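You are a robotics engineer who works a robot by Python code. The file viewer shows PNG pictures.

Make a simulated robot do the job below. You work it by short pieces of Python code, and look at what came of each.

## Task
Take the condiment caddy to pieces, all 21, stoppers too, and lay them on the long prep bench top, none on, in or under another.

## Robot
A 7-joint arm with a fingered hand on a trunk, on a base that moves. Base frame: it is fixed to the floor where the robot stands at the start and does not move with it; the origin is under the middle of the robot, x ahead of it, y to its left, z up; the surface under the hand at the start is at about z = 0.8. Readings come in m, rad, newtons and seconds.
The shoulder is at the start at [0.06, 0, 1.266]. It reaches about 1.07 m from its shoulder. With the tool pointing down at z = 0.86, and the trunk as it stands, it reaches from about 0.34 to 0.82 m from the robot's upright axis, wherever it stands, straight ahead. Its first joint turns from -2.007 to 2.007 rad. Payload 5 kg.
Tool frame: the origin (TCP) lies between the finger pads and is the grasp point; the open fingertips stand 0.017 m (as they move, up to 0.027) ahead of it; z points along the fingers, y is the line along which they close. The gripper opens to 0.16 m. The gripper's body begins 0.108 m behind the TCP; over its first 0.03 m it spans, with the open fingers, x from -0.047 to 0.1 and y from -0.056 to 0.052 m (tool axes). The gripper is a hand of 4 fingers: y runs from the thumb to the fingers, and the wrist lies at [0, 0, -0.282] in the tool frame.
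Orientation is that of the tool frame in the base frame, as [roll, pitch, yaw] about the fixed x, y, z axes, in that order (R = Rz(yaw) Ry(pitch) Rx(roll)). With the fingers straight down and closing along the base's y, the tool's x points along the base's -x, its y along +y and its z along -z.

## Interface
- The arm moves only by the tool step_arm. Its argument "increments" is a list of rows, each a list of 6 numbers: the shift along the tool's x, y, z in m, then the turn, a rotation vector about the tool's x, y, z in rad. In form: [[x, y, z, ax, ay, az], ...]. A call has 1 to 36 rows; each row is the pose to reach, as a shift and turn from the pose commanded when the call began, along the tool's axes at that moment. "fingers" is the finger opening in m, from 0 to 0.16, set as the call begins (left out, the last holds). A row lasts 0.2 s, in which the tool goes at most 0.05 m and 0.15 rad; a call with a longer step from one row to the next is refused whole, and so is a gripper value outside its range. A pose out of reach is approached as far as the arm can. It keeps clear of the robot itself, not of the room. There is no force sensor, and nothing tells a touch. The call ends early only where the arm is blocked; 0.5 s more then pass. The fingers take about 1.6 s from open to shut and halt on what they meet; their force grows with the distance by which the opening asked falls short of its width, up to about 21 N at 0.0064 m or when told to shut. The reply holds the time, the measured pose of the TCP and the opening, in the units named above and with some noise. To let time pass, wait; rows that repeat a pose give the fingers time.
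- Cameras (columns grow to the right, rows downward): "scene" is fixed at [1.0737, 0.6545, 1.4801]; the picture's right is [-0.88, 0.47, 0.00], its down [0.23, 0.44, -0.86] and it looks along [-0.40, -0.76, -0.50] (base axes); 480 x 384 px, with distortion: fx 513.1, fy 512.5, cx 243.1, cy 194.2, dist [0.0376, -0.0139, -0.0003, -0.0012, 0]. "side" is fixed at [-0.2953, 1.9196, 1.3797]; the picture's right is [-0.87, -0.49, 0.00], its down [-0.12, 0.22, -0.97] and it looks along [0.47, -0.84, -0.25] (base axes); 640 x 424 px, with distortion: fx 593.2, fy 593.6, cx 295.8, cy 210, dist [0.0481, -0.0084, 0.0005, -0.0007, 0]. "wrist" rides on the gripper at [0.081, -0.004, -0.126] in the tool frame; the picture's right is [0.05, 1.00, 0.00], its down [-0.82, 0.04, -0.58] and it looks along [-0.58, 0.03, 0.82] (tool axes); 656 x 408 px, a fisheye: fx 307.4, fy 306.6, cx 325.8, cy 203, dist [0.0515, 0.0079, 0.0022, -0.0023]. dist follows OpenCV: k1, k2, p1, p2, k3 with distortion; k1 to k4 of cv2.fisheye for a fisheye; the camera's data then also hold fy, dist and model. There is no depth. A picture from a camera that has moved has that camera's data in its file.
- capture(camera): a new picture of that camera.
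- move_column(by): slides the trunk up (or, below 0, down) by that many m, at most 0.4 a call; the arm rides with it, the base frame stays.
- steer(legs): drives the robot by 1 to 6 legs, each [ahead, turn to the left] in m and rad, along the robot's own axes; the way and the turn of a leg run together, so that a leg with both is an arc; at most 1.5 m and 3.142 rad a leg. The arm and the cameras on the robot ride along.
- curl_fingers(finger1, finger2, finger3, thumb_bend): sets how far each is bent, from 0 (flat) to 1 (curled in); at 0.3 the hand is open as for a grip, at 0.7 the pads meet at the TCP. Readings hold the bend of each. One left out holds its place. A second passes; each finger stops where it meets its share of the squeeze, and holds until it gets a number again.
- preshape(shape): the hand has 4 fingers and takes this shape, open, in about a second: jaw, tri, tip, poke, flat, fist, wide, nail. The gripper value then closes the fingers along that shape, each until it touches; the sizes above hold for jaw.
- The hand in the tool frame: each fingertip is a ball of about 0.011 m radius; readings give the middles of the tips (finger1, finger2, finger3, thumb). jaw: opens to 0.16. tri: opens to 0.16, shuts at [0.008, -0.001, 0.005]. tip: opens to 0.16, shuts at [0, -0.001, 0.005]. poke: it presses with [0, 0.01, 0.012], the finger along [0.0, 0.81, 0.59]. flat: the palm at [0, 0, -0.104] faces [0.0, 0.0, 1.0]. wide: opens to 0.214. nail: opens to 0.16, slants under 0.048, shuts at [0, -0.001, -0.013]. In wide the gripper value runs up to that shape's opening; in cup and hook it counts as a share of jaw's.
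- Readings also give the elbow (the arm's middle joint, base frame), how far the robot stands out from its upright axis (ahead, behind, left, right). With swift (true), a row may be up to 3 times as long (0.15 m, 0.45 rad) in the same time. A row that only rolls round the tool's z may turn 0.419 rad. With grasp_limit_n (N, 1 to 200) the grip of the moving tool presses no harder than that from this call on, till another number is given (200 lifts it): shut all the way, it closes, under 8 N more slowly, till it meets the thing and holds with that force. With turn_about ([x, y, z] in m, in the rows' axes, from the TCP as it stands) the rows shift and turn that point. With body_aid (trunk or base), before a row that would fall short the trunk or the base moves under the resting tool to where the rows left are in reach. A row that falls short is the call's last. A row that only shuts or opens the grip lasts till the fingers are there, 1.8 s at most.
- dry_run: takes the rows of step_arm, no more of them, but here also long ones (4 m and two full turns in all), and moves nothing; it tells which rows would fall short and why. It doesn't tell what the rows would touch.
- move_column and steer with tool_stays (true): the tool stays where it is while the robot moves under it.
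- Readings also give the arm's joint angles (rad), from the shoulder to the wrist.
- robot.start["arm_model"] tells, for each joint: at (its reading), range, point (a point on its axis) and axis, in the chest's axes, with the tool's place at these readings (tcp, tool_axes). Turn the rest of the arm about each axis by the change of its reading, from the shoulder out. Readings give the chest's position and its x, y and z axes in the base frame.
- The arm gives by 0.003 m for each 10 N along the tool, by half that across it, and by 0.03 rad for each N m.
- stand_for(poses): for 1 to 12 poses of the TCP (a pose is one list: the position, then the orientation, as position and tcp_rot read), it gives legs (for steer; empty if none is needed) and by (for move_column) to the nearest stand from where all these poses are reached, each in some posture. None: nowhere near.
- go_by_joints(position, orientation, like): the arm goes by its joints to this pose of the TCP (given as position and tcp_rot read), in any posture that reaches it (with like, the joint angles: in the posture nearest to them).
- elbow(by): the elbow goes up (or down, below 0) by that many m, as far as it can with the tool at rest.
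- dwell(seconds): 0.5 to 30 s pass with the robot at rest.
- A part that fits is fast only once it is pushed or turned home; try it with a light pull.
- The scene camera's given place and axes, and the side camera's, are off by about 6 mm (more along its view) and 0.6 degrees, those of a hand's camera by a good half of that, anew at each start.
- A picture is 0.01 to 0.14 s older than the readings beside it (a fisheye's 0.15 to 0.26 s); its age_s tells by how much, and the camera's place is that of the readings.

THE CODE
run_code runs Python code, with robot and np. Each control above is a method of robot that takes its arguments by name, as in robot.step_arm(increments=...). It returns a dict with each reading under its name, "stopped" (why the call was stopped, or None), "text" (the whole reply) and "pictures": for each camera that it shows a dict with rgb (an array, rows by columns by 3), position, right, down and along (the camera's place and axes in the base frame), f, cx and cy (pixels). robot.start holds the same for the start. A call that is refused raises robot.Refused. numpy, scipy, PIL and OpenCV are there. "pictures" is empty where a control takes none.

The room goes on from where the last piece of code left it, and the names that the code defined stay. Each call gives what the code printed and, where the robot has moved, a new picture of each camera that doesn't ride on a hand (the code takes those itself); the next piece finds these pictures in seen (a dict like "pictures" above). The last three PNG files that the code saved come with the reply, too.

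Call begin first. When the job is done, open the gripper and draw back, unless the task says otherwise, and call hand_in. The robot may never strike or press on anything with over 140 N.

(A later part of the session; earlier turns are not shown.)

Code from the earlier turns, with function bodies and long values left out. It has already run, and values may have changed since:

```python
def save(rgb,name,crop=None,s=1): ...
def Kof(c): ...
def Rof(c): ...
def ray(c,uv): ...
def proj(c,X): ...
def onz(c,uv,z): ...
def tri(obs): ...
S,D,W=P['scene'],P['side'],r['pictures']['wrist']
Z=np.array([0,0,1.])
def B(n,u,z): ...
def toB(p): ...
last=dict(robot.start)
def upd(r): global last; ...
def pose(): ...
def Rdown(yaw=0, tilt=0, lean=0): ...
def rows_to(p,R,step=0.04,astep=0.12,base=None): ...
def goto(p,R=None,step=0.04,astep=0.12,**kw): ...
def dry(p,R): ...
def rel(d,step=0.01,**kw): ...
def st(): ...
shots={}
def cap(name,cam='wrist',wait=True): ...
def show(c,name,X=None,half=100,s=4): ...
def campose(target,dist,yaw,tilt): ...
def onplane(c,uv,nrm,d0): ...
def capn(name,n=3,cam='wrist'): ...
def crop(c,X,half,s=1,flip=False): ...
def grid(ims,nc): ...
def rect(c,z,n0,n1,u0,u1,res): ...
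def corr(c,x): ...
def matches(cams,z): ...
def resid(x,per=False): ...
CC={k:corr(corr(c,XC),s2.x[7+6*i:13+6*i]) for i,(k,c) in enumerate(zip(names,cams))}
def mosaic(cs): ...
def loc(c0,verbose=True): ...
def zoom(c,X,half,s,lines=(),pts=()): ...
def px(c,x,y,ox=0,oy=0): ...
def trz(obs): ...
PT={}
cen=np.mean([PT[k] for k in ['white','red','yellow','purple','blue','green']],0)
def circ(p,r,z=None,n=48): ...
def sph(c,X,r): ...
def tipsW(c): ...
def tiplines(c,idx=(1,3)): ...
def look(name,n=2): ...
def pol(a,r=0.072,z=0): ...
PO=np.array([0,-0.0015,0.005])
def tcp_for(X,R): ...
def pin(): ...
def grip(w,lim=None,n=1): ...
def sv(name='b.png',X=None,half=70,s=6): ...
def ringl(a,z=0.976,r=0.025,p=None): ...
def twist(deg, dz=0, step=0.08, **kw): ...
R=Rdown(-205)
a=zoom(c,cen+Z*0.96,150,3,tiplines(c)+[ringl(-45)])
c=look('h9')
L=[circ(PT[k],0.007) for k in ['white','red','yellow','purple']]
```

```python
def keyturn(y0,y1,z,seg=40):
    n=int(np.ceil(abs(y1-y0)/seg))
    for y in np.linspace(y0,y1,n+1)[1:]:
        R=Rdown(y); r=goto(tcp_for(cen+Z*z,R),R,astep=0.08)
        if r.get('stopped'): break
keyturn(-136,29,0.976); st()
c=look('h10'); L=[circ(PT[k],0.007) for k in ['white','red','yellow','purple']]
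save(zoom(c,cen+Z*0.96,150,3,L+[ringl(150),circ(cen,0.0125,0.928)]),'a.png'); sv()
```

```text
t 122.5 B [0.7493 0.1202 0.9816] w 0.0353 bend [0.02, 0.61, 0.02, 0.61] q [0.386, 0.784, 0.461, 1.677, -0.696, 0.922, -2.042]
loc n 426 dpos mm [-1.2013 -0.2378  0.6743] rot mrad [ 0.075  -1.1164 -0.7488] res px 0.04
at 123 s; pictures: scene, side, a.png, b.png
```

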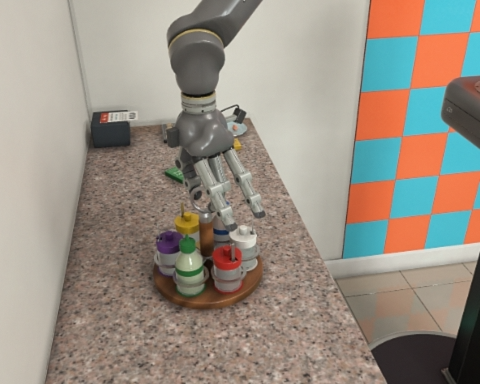

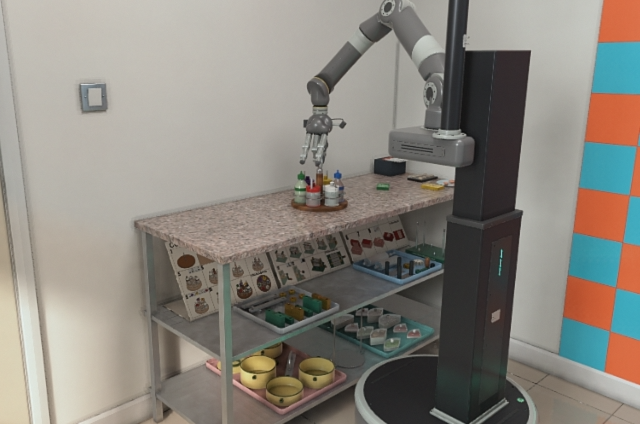

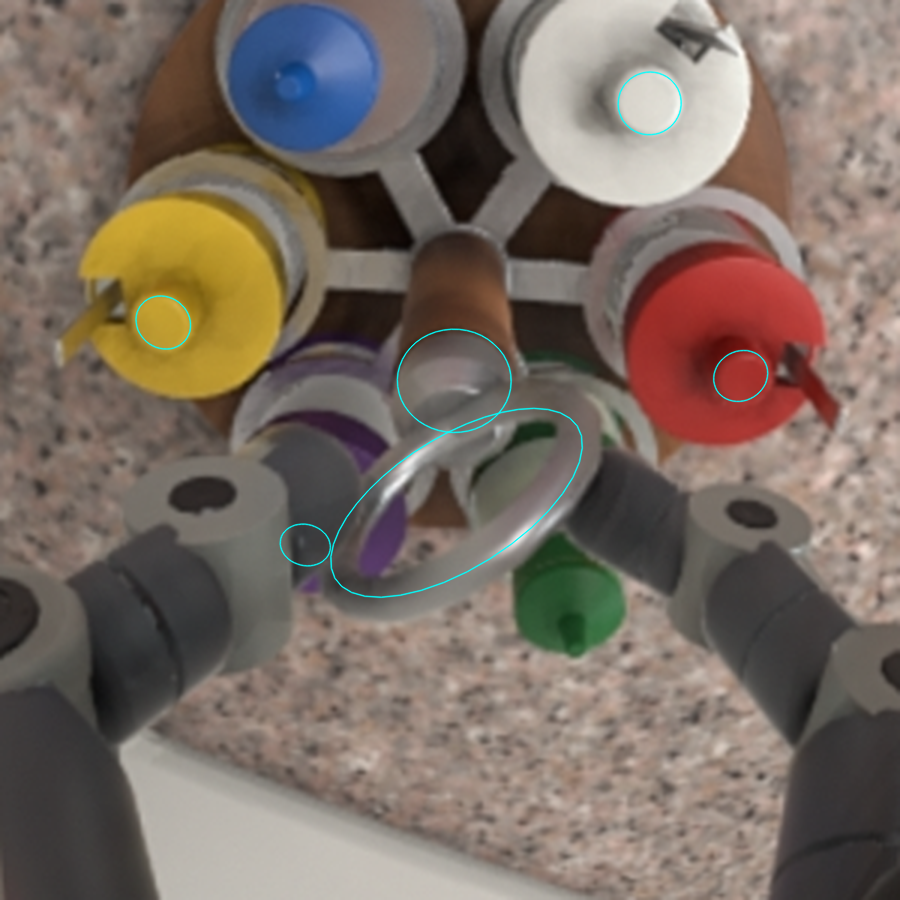

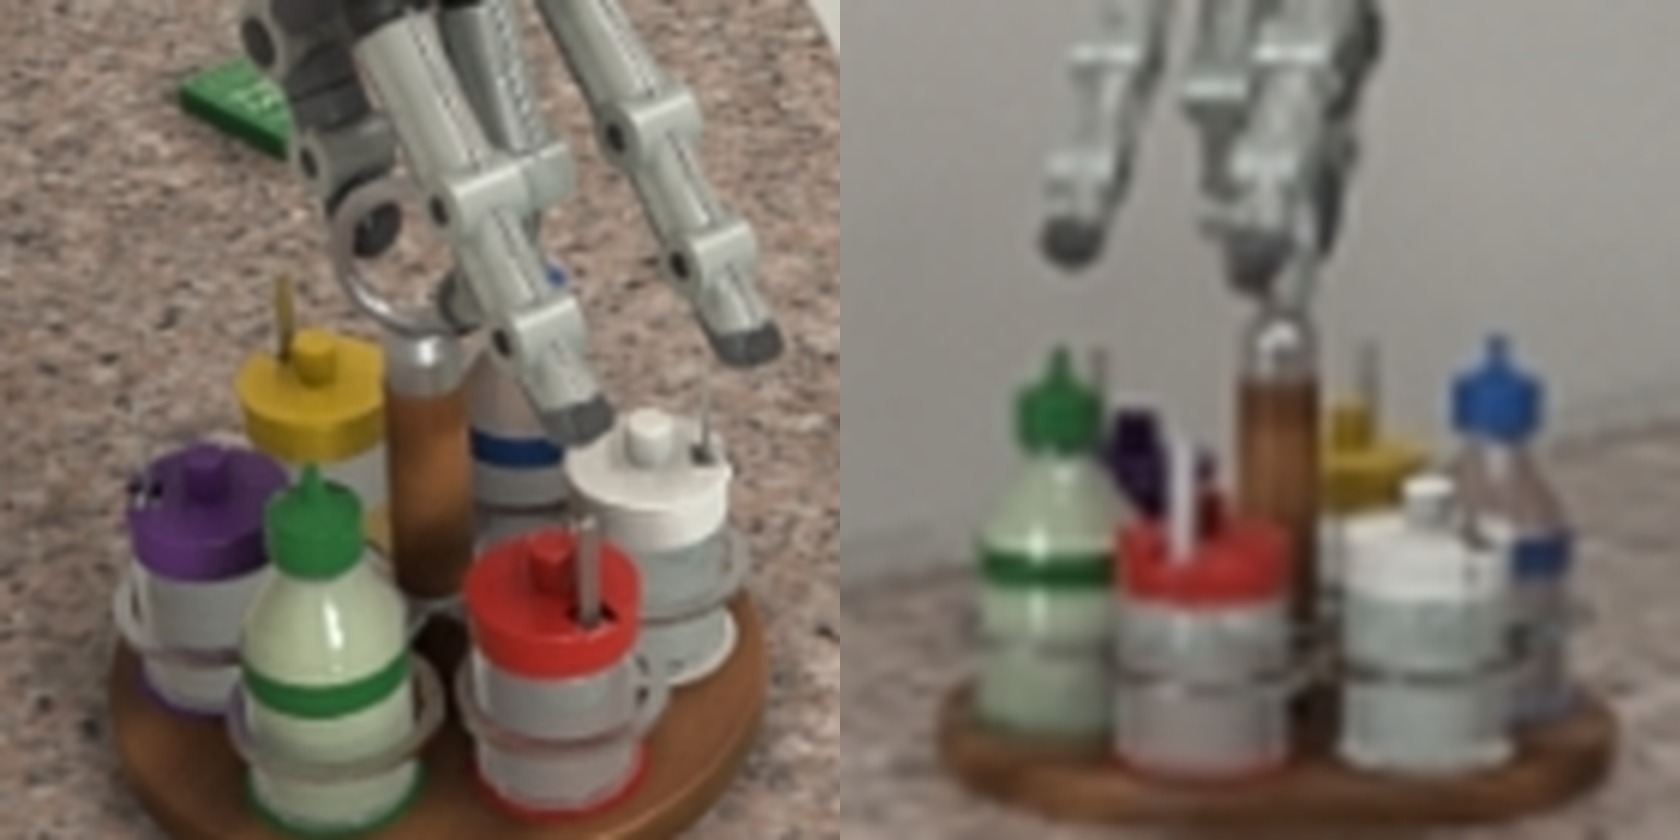

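```python
def stroke(z):
    keyturn(29,-15,z)
    R=Rdown(-15); goto(tcp_for(cen+Z*1.04,R),R,step=0.03)
    hs.append(capn('hs',4,'scene'))
    R=Rdown(-105); goto(tcp_for(cen+Z*1.04,R),R,astep=0.14)
    R=Rdown(-195); goto(tcp_for(cen+Z*1.04,R),R,astep=0.14)
    goto(tcp_for(cen+Z*(z+0.015),R),R,step=0.02); goto(tcp_for(cen+Z*z,R),R,step=0.01)
    keyturn(-195,29,z); st()
hs=[S]
stroke(0.977)
keyturn(29,-15,0.977)
R=Rdown(-15); goto(tcp_for(cen+Z*1.06,R),R,step=0.03)
hs.append(capn('hs',4,'scene'))
save(np.hstack([crop(h,cen+Z*0.96,30,9) for h in hs]),'a.png')
```

```text
t 147.8 B [0.7491 0.1184 0.9821] w 0.0359 bend [0.02, 0.61, 0.02, 0.61] q [0.443, 0.803, 0.539, 1.681, -0.784, 0.942, -1.995]
at 152 s; pictures: scene, side, a.png
```

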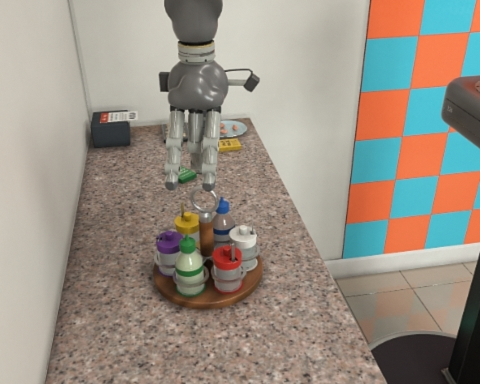

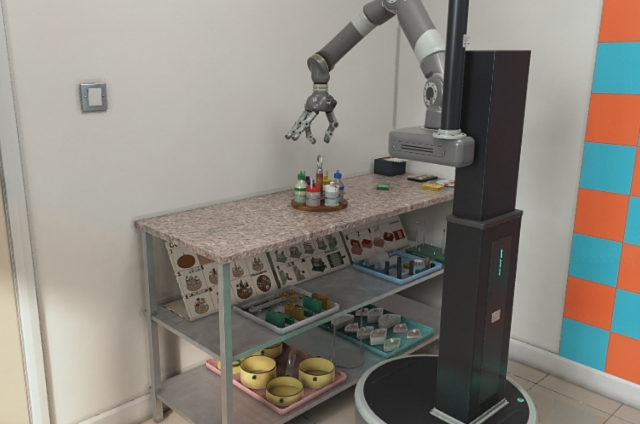

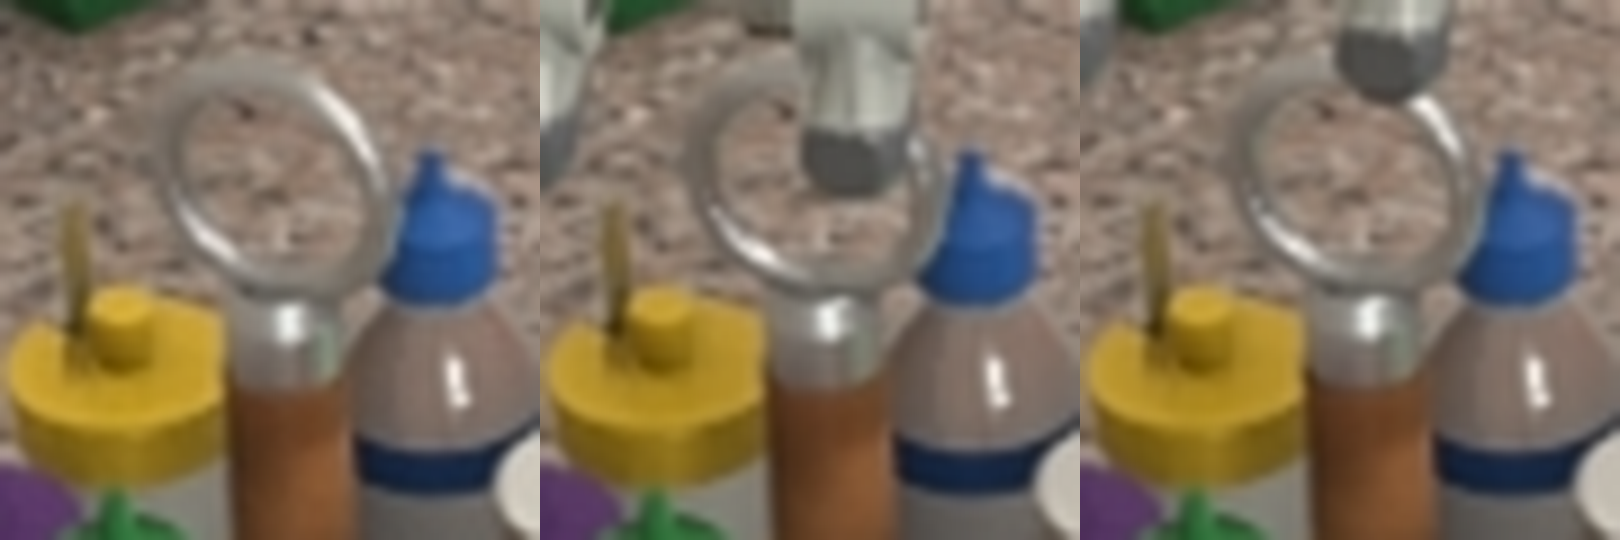

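```python
def pulltest(z):
    R=Rdown(-28)
    goto(tcp_for(cen+Z*1.03,R),R,fingers=0.042)
    goto(tcp_for(cen+Z*0.96,R),R,step=0.02); goto(tcp_for(cen+Z*z,R),R,step=0.01)
    grip(0,6,3); w0=last['gripper_width']
    h0=capn('hs',3,'side'); c0=look('p0')
    rel(Z*0.010,step=0.003); print('width',w0,last['gripper_width'])
    h1=capn('hs',3,'side'); c1=look('p1')
    save(np.vstack([np.hstack([crop(h,cen+Z*0.95,25,12) for h in (h0,h1)]),np.hstack([zoom(c,pin(),100,3) for c in (c0,c1)])]),'a.png')
pulltest(0.937)
```

```text
loc n 417 dpos mm [-1.4213  0.0677  0.7597] rot mrad [ 1.0274 -0.2571 -0.3158] res px 0.06
width 0.023 0.0223
loc n 437 dpos mm [-0.3197  1.3017  0.9349] rot mrad [-0.4034 -0.3955 -0.7484] res px 0.06
at 160 s; pictures: scene, side, a.png
```

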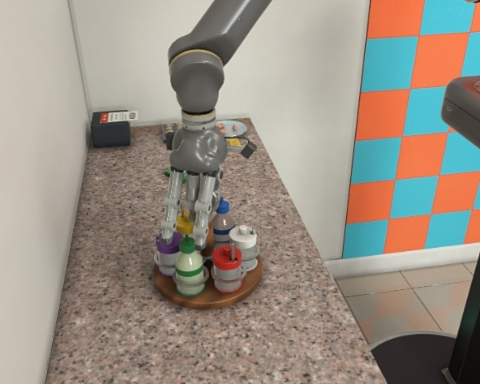

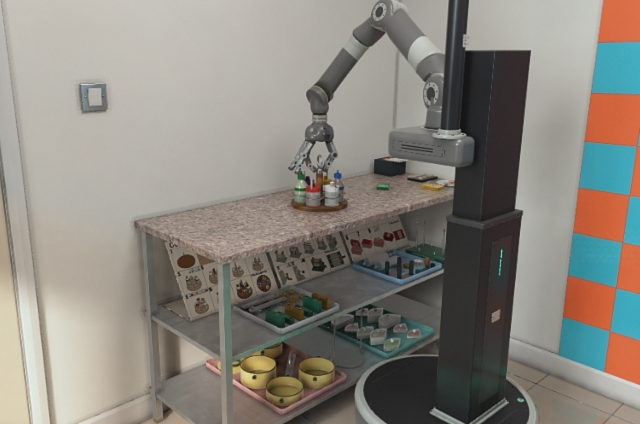

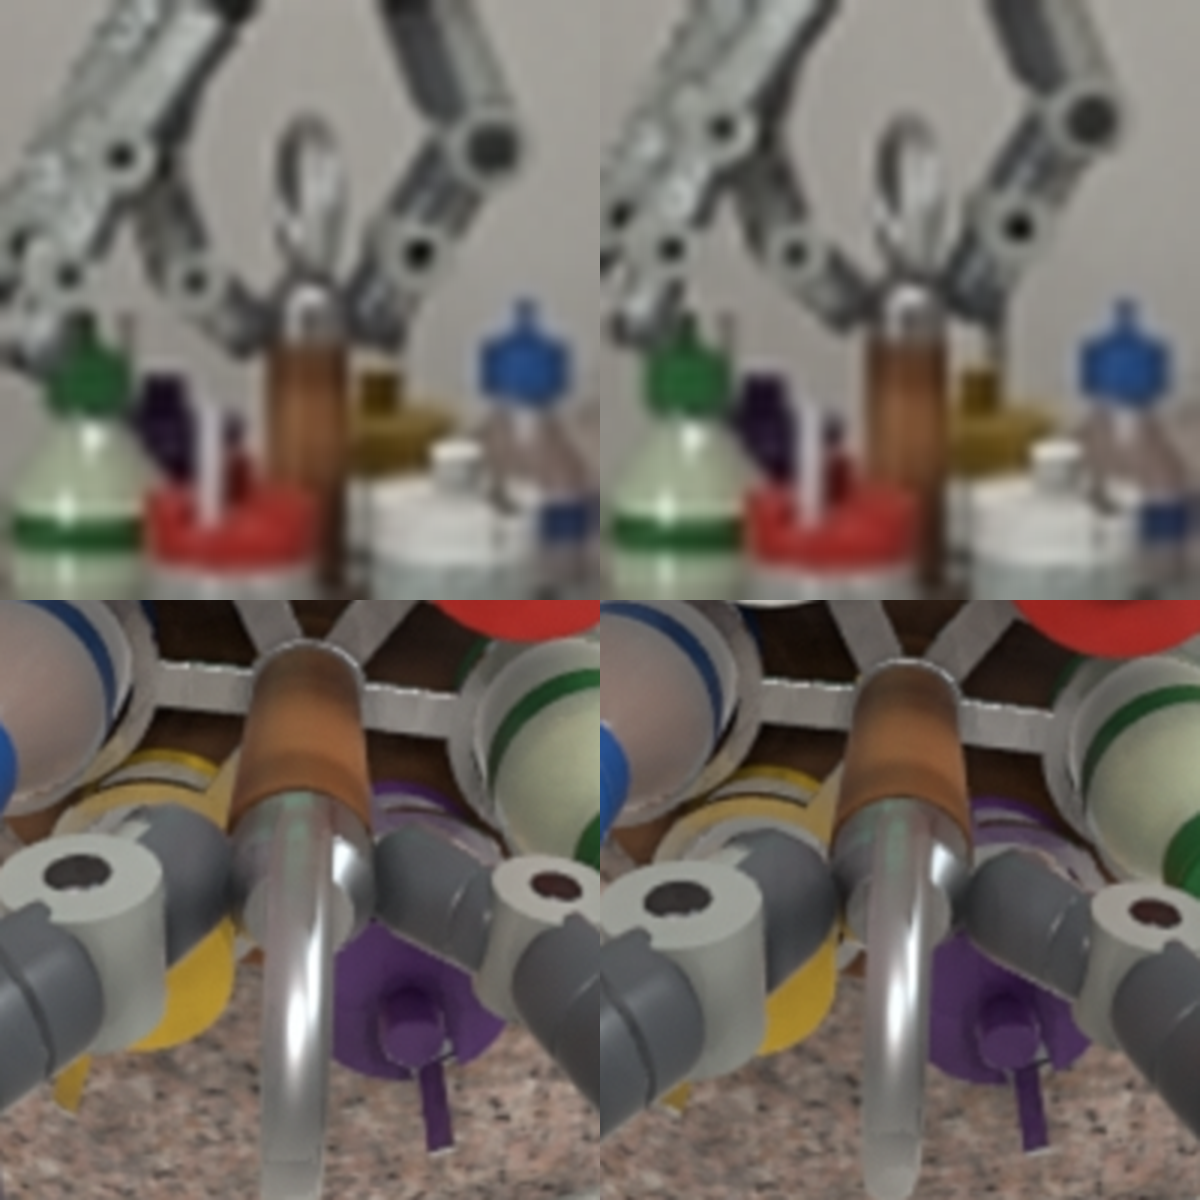

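```python
grip(0.042,200,2)
def hubstroke(z,y0=-208,y1=-28):
    R=pose()[1]; goto(tcp_for(cen+Z*1.03,R),R,step=0.03)
    R=Rdown((y0+y1)/2); goto(tcp_for(cen+Z*1.03,R),R,astep=0.14)
    R=Rdown(y0); goto(tcp_for(cen+Z*1.03,R),R,astep=0.14)
    goto(tcp_for(cen+Z*0.96,R),R,step=0.025); goto(tcp_for(cen+Z*z,R),R,step=0.01)
    grip(0.018,200,4); st()
    for y,dz in zip(np.linspace(y0,y1,5)[1:],[0.0008,0.0012,0.0016,0.002]):
        R=Rdown(y); r=goto(tcp_for(cen+Z*(z+dz),R),R,astep=0.08)
        if r.get('stopped'): break
    st()
    h0=capn('hs',3,'side'); c0=look('p0')
    rel(Z*0.006,step=0.003); print('width',last['gripper_width'])
    h1=capn('hs',3,'side'); c1=look('p1')
    save(np.vstack([np.hstack([crop(h,cen+Z*0.95,25,12) for h in (h0,h1)]),np.hstack([zoom(c,pin(),100,3) for c in (c0,c1)])]),'a.png')
hubstroke(0.9375)
```

```text
miss [ 0.0016  0.0027 -0.0001] 0.005
t 171.9 B [0.7512 0.1168 0.943 ] w 0.0236 bend [0.24, 0.66, 0.19, 0.64] q [-0.183, 0.827, -0.314, 1.669, 0.145, 0.817, 1.525]
t 181.3 B [0.7499 0.1183 0.9442] w 0.0217 bend [0.27, 0.66, 0.28, 0.64] q [0.339, 0.841, 0.398, 1.665, -0.674, 0.853, -1.033]
loc n 423 dpos mm [-0.8752  0.2412  2.0795] rot mrad [-0.0172 -1.2226  0.045 ] res px 0.06
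width 0.0211
loc n 433 dpos mm [-0.5424  0.0635 -0.0886] rot mrad [0.3612 0.0071 0.0718] res px 0.06
at 183 s; pictures: scene, side, a.png
```

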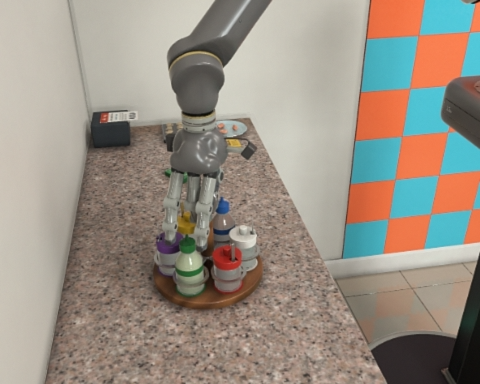

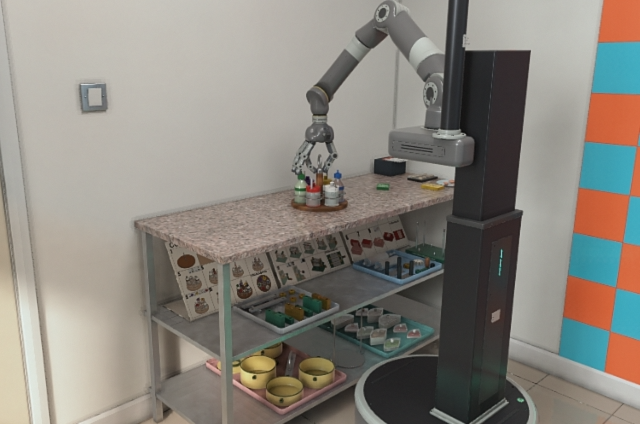

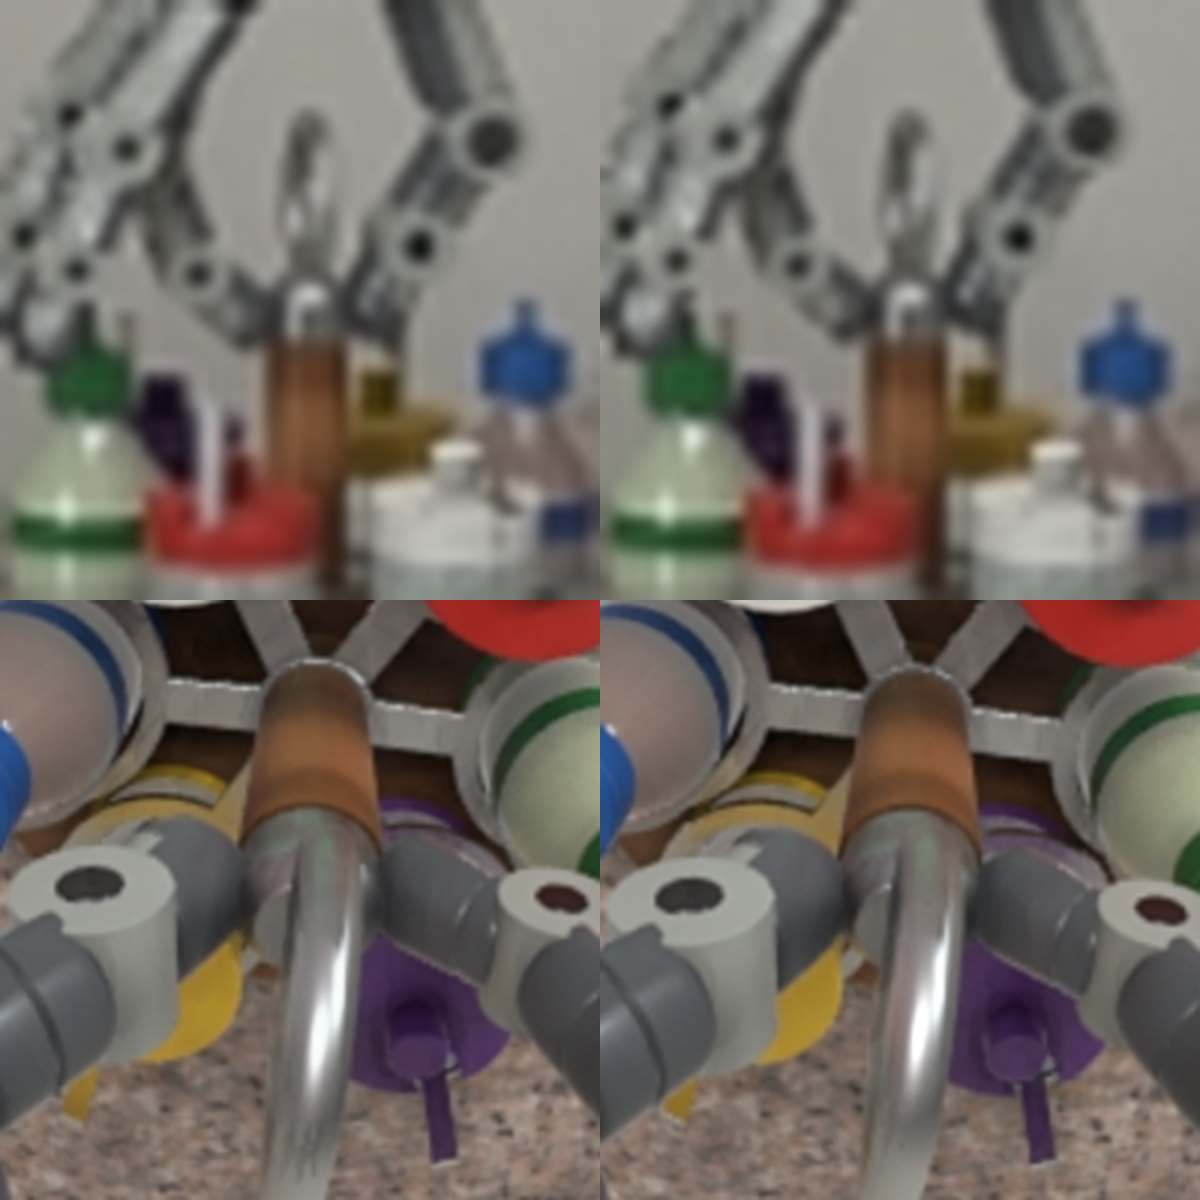

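```python
rel(-Z*0.006,step=0.003); grip(0.042,200,2)
hubstroke(0.938,-214,-24)
```

```text
t 196.4 B [0.7504 0.1173 0.9416] w 0.0224 bend [0.19, 0.65, 0.24, 0.64] q [-0.101, 0.81, -0.206, 1.674, 0.04, 0.791, 1.723]
t 206.4 B [0.7503 0.1204 0.945 ] w 0.0209 bend [0.17, 0.66, 0.27, 0.65] q [0.408, 0.86, 0.494, 1.67, -0.787, 0.878, -1.033]
loc n 444 dpos mm [-1.4606  0.903   1.1152] rot mrad [-1.1677 -0.5335 -0.3599] res px 0.06
width 0.0208
loc n 453 dpos mm [-0.6076  0.7073  0.885 ] rot mrad [-1.1409 -0.1443 -0.8842] res px 0.06
at 208 s; pictures: scene, side, a.png
```

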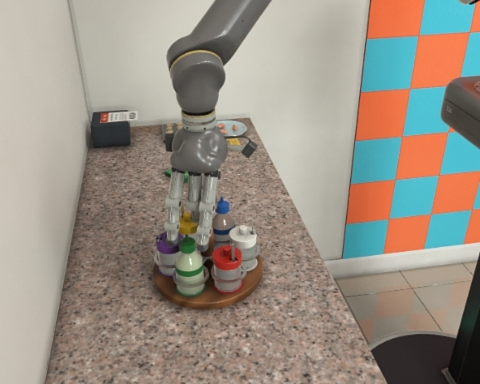

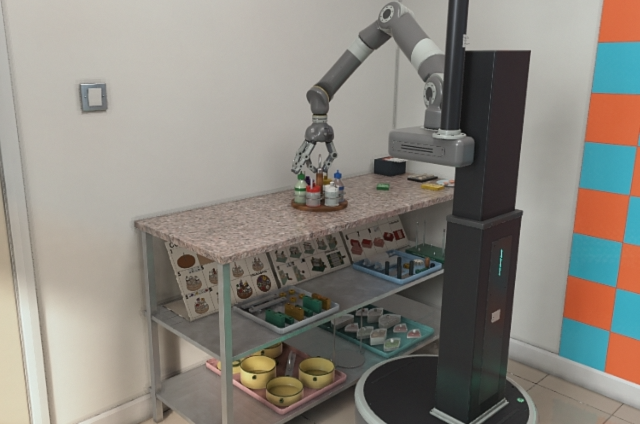

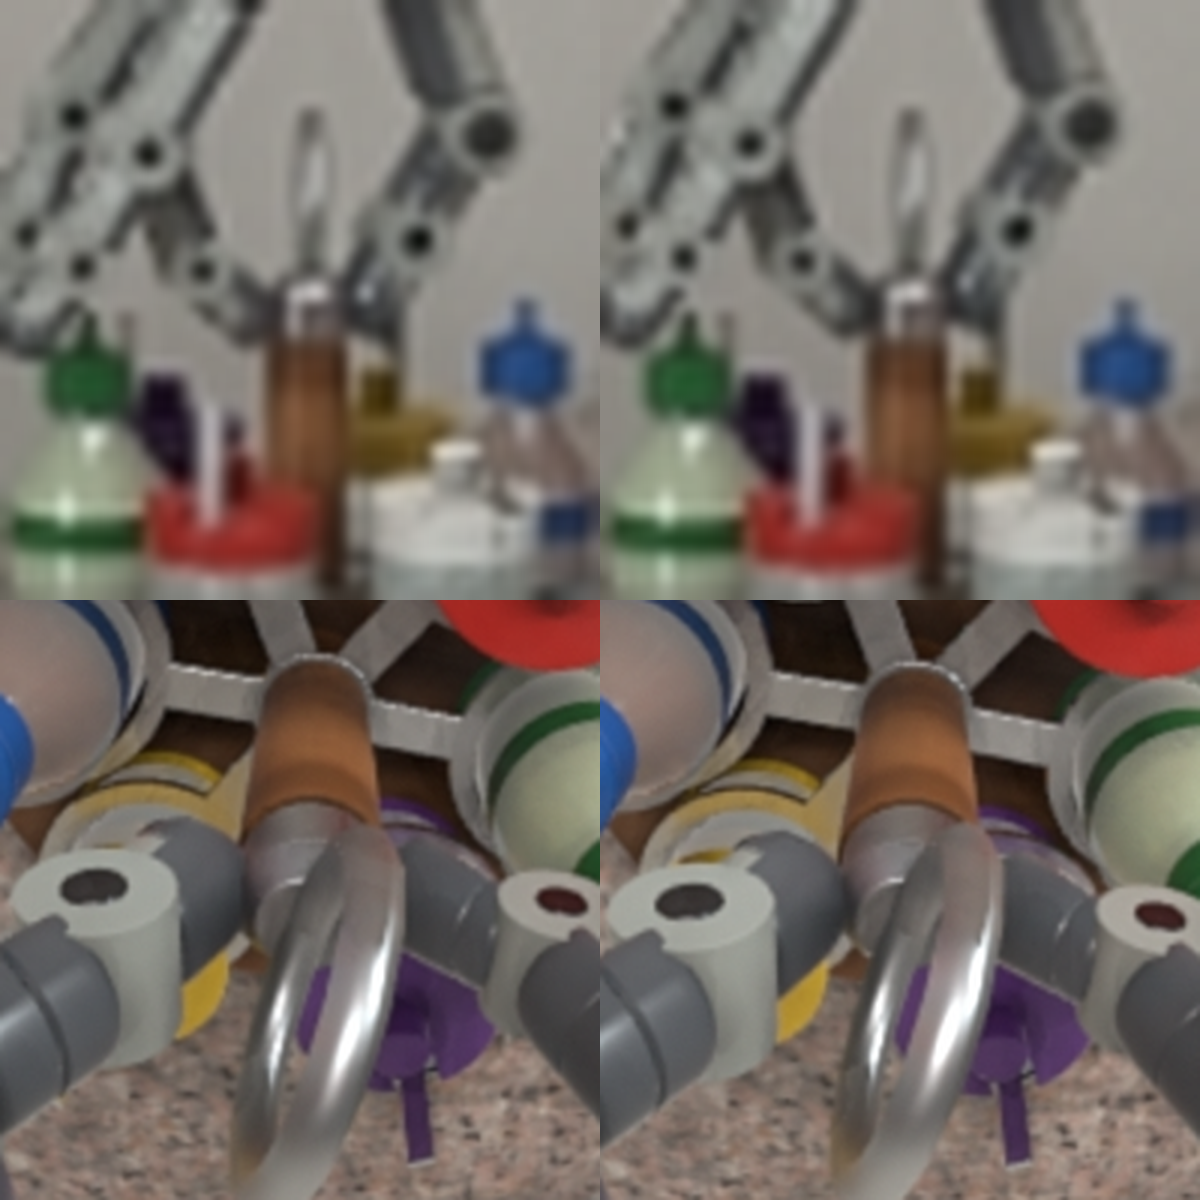

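```python
def ringrow(h):
    uv=proj(h,cen+Z*1.0)[0].round().astype(int)
    g=h['rgb'][uv[1]-14:uv[1]+6,uv[0]-4:uv[0]+5].astype(float).mean(2)
    dk=(g[0].mean()-g).max(1); i=np.argmax(dk>15)
    return i-1+(15-dk[i-1])/(dk[i]-dk[i-1])
print(ringrow(shots['hs']))
for it in range(3):
    rel(-Z*0.006,step=0.003); grip(0.042,200,2)
    hubstroke(0.938+0.0005*it,-220,-22)
    rr=ringrow(shots['hs']); print('ring row',rr)
    if it==0: rr0=rr
    p0,p1=CC['p0']['rgb'][215:290,310:345].astype(float),CC['p1']['rgb'][215:290,310:345].astype(float)
    print('diff',np.abs(p0-p1).mean())
    if rr<ringrow(shots['hs'])-99: break
    break
```

```text
-1.0281020319930825
t 222.0 B [0.7493 0.1171 0.9425] w 0.0236 bend [0.17, 0.66, 0.23, 0.63] q [-0.052, 0.803, -0.138, 1.676, -0.047, 0.785, 1.894]
t 232.1 B [0.7504 0.1213 0.9452] w 0.0217 bend [0.27, 0.67, 0.27, 0.63] q [0.473, 0.89, 0.586, 1.672, -0.888, 0.913, -1.014]
loc n 446 dpos mm [-1.1492 -0.0177  0.5857] rot mrad [-0.9728 -1.3521 -0.8979] res px 0.07
width 0.0216
loc n 450 dpos mm [-0.9098  0.5946  0.9083] rot mrad [ 0.6326 -1.5395 -0.2274] res px 0.07
ring row -1.153256704980843
diff 15.366857142857143
at 234 s; pictures: scene, side, a.png
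```

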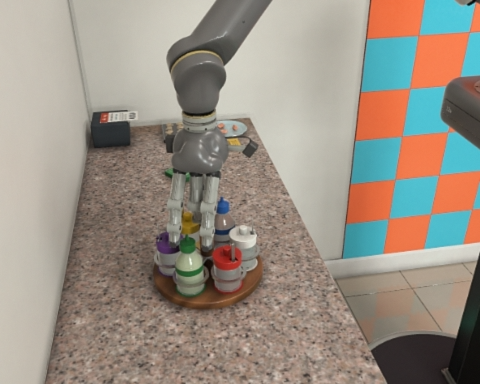

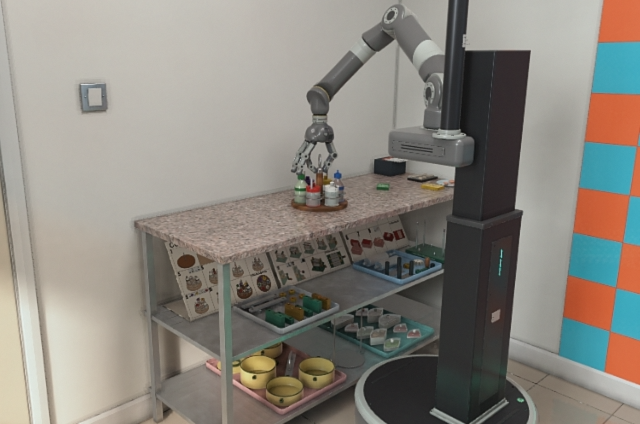

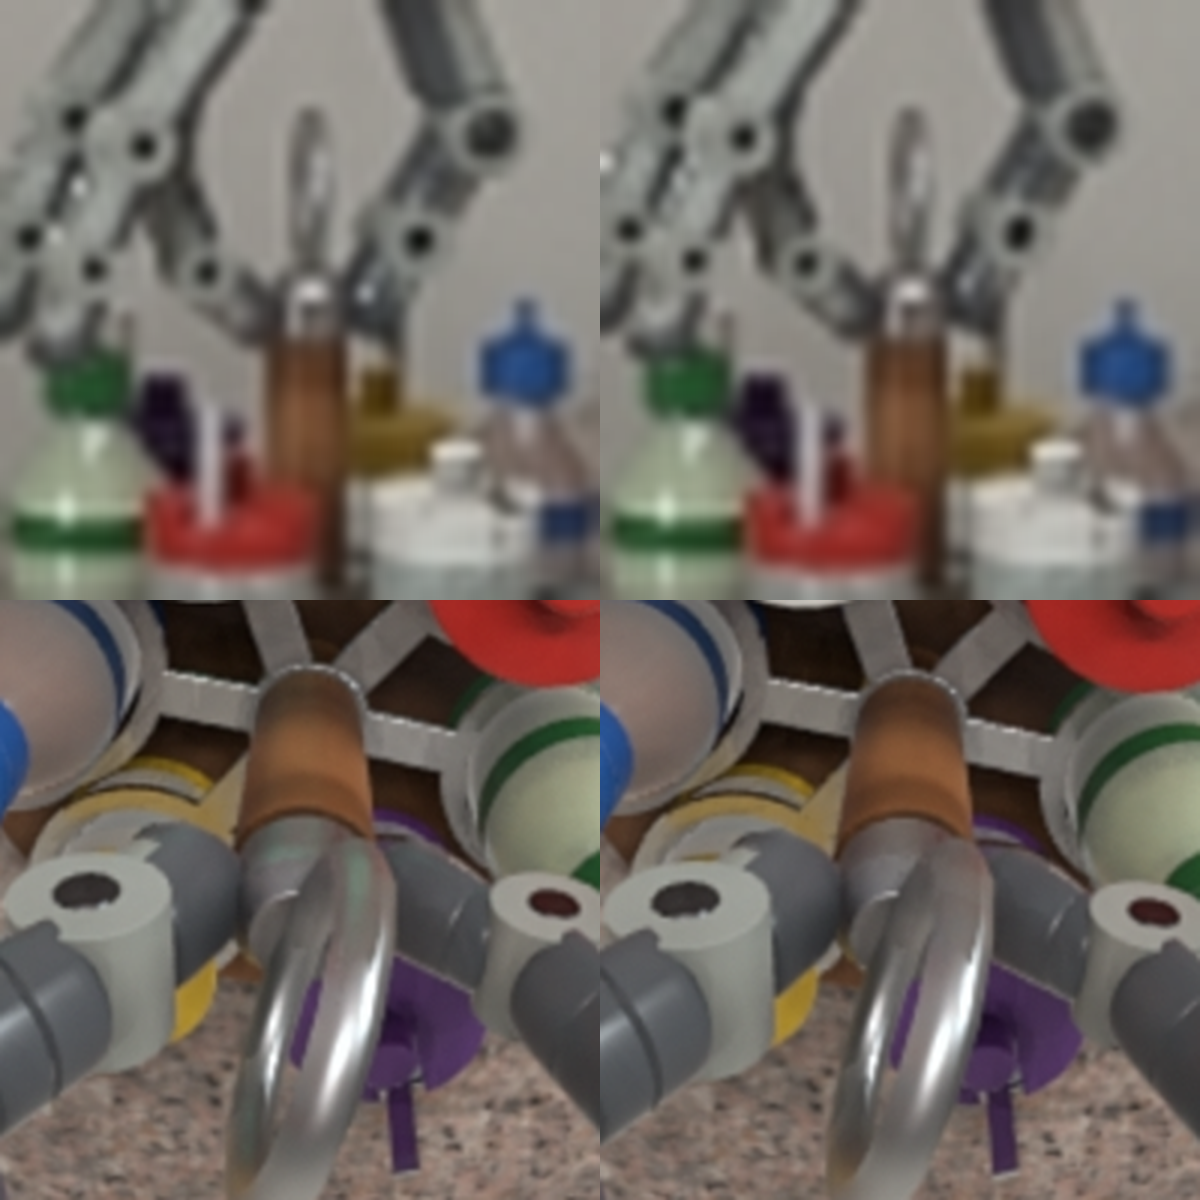

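```python
for it in range(2):
    rel(-Z*0.006,step=0.003); grip(0.042,200,2)
    hubstroke(0.9385+0.0007*it,-219,-22)
    p0,p1=CC['p0']['rgb'][215:290,310:345].astype(float),CC['p1']['rgb'][215:290,310:345].astype(float)
    df=np.abs(p0-p1).mean(); print('diff',df)
    if df<10: break
```

```text
t 247.2 B [0.7479 0.1186 0.9441] w 0.0237 bend [0.24, 0.66, 0.2, 0.64] q [0.028, 0.791, -0.026, 1.686, -0.168, 0.768, 1.977]
  miss [0.0034 0.0001 0.0001] 0.009
  miss [-0.0037 -0.0005  0.0008] 0.008
t 257.5 B [0.7544 0.1206 0.9447] w 0.0222 bend [0.27, 0.67, 0.27, 0.64] q [0.511, 0.913, 0.646, 1.667, -0.969, 0.942, -0.977]
loc n 447 dpos mm [-0.3559  1.3261  1.3883] rot mrad [ 0.9553 -0.4686  0.7013] res px 0.06
width 0.0221
loc n 453 dpos mm [-1.4403  0.8279  0.4067] rot mrad [-0.3154 -0.6661  0.2274] res px 0.06
diff 11.184888888888889
t 272.5 B [0.7493 0.1173 0.9455] w 0.023 bend [0.25, 0.67, 0.25, 0.64] q [0.072, 0.791, 0.028, 1.677, -0.239, 0.782, 2.018]
t 282.9 B [0.7514 0.121  0.946 ] w 0.0229 bend [0.27, 0.67, 0.27, 0.64] q [0.541, 0.935, 0.688, 1.667, -1.025, 0.969, -0.962]
loc n 447 dpos mm [-0.8473  0.507   0.8423] rot mrad [-0.505  -0.5176 -0.8422] res px 0.07
width 0.0225
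loc n 447 dpos mm [-1.5244  0.0556  0.0496] rot mrad [-0.3579 -2.1516  0.54  ] res px 0.07
diff 6.056507936507937
at 284 s; pictures: scene, side, a.png
```

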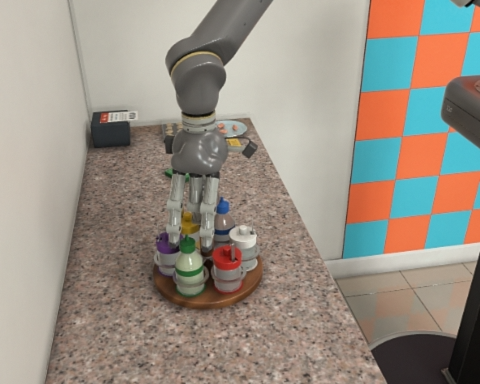

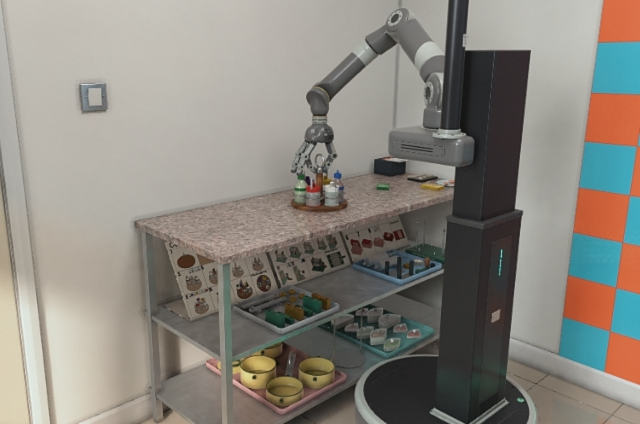

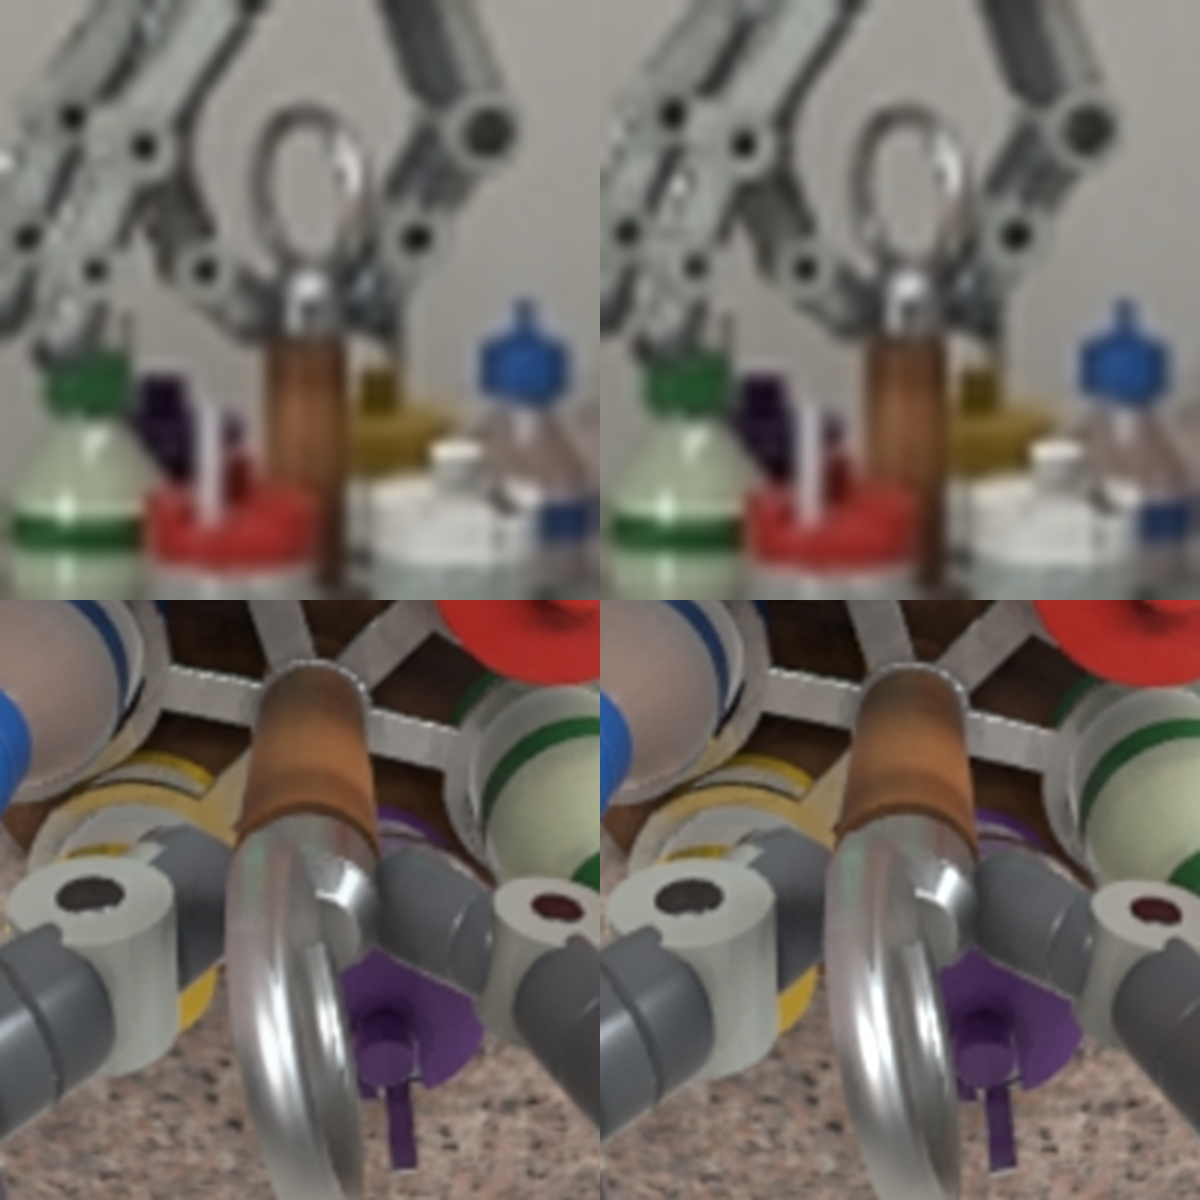

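```python
st(); print(toB(CC['p0']['pose'][0]),toB(CC['p1']['pose'][0]),toB(shots['p0']['pose'][0]),toB(shots['p1']['pose'][0])); print(last['text'])
```

```text
t 284.5 B [0.7508 0.1199 0.9473] w 0.0225 bend [0.27, 0.67, 0.27, 0.64] q [0.541, 0.932, 0.689, 1.667, -1.021, 0.972, -0.965]
[0.7505 0.1215 0.9469] [0.7492 0.1196 0.9474] [0.7514 0.1211 0.946 ] [0.7508 0.1199 0.9473]
time: 284.5
position: [0.7509, -0.1193, 0.9473]
tcp_rot: [-3.14, -0.003, 2.446]
gripper_width: 0.0225
shape: tip
bend: [0.27, 0.67, 0.27, 0.64]
fingertips: [[0.0298, 0.0957, 0.0055], [0.0002, 0.0181, 0.0043], [-0.0303, 0.0945, 0.0037], [-0.0007, -0.0238, 0.0048]]
joint angles: [0.541, 0.932, 0.689, 1.667, -1.021, 0.972, -0.965]
elbow: [0.4411, -0.1419, 1.4717]
trunk travel left (down, up): [-0.875, 0.115]
robot x, y, heading: [0.1527, 0.1079, -0.315]
stands out: [0.719, 0.302, 0.345, 0.345]
chest position: [0.1517, 0.1075, 1.2669]
chest axes: [[0.9491, -0.315, -0.0005], [0.315, 0.9491, 0.0], [0.0005, -0.0002, 1.0]]
at 284 s; pictures: none, as the robot has not moved
```

```python
def hubstroke2(z,y0,y1):
    R=pose()[1]; goto(tcp_for(cen+Z*1.035,R),R,step=0.03)
    R=Rdown((y0+y1)/2); goto(tcp_for(cen+Z*1.035,R),R,astep=0.14)
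    R=Rdown(y0); goto(tcp_for(cen+Z*1.035,R),R,astep=0.14)
    goto(tcp_for(cen+Z*0.96,R),R,step=0.025); goto(tcp_for(cen+Z*z,R),R,step=0.01)
    grip(0.0195,200,4); z0=pose()[0][2]
    twist((y1-y0)/2,0.0007); twist((y1-y0)/2,0.0007)
    z1=pose()[0][2]
    rel(Z*0.004,step=0.002); z2=pose()[0][2]; st()
    print('rise in turn',round(z1-z0,4),'rise in pull',round(z2-z1,4))
    return z2-z1
def hview():
    h1=capn('hs',3,'side'); c1=look('p1')
    save(np.hstack([crop(h1,cen+Z*0.95,25,12),zoom(c1,pin(),100,3)]),'a.png')
rel(-Z*0.006,step=0.003); grip(0.042,200,2)
upd(robot.elbow(by=0.05)); st()
d=hubstroke2(0.9405,-188,-4); hview()
```

```text
t 288.6 B [0.7517 0.1197 0.9457] w 0.0414 bend [0.02, 0.6, 0.02, 0.6] q [0.18, 0.805, 0.182, 1.665, -0.419, 0.801, -1.293]
t 309.3 B [0.7493 0.12   0.9482] w 0.0224 bend [0.26, 0.65, 0.27, 0.64] q [0.304, 0.824, 0.346, 1.667, -0.602, 0.845, -1.506]
rise in turn 0.002 rise in pull 0.0016
loc n 509 dpos mm [-1.5485  0.1832  1.3219] rot mrad [-0.3174 -0.0378 -0.1171] res px 0.07
at 310 s; pictures: scene, side, a.png
```

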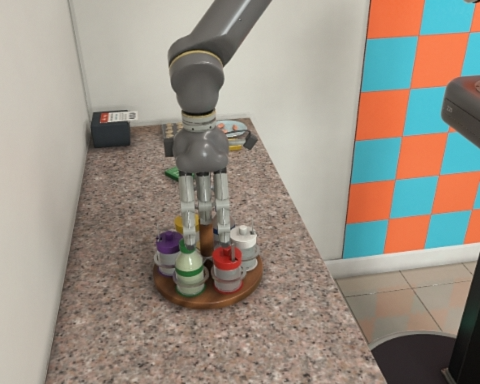

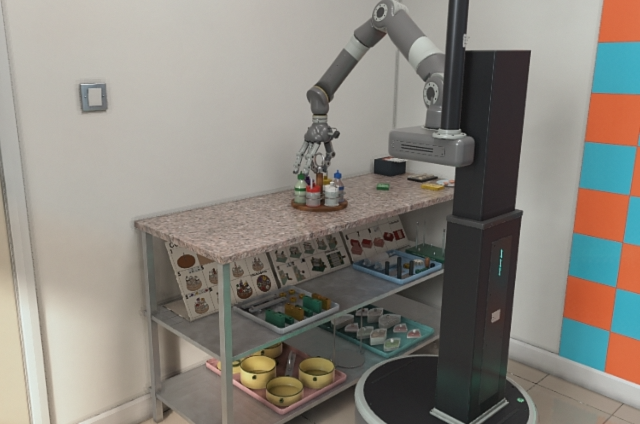

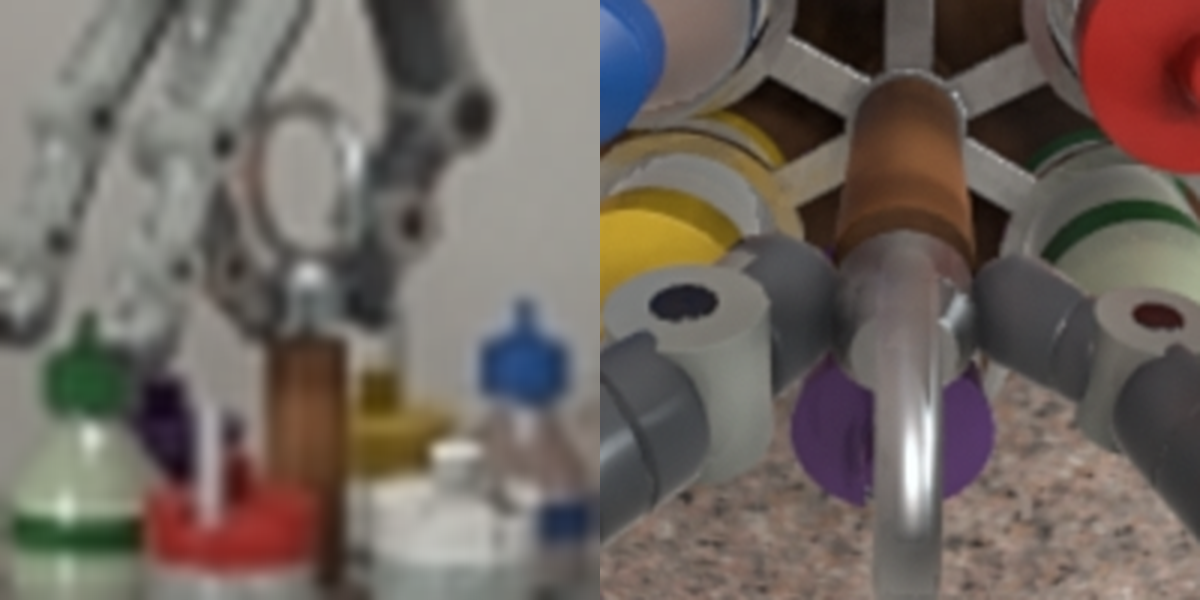

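```python
z1=pose()[0][2]; rel(Z*0.003,step=0.002); print(pose()[0][2]-z1); st(); hview()
```

```text
0.0048000000000000265
t 310.8 B [0.7501 0.1203 0.9532] w 0.0224 bend [0.26, 0.65, 0.27, 0.64] q [0.304, 0.813, 0.347, 1.669, -0.6, 0.85, -1.508]
loc n 515 dpos mm [-1.0878 -0.6693  1.7136] rot mrad [-1.1622 -0.3798 -0.3506] res px 0.07
at 311 s; pictures: scene, side, a.png
```

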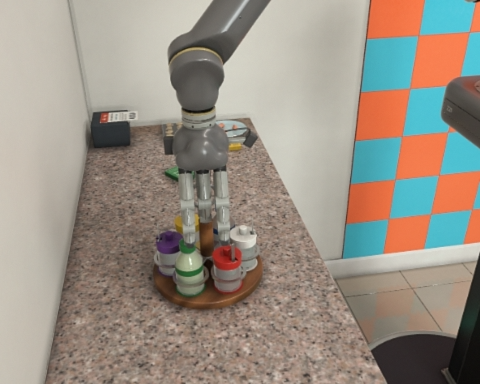

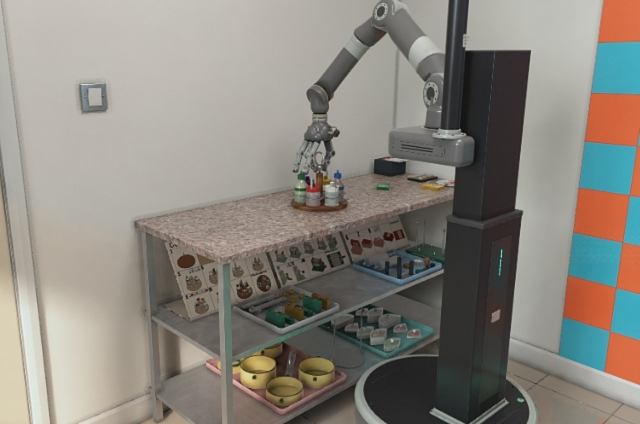

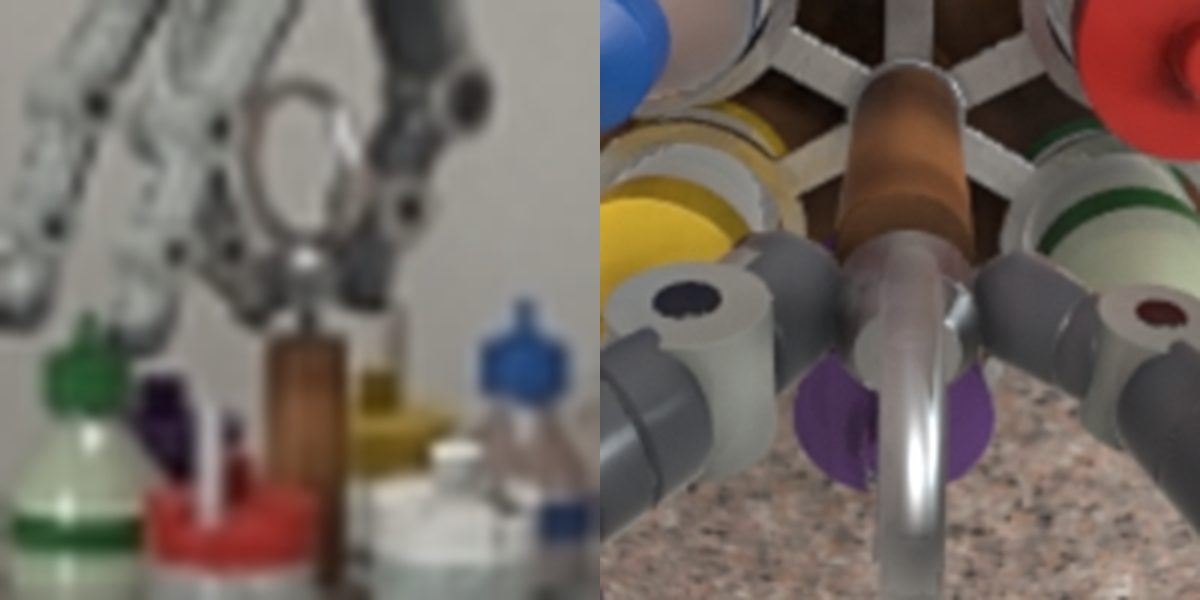

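```python
grip(0.016,200,1)
rel(Z*0.02,step=0.004); rel(Z*0.04,step=0.01); st()
R=Rdown(-34); goto(pose()[0],R)
hview(); sv(X=cen+Z*0.97,half=70)
```

```text
t 314.8 B [0.7522 0.1205 1.0135] w 0.022 bend [0.27, 0.66, 0.26, 0.64] q [0.326, 0.714, 0.379, 1.667, -0.588, 0.967, -1.574]
loc n 497 dpos mm [-0.9601  0.9034 -0.1296] rot mrad [ 1.3642 -0.7205  1.2047] res px 0.05
at 317 s; pictures: scene, side, a.png, b.png
```

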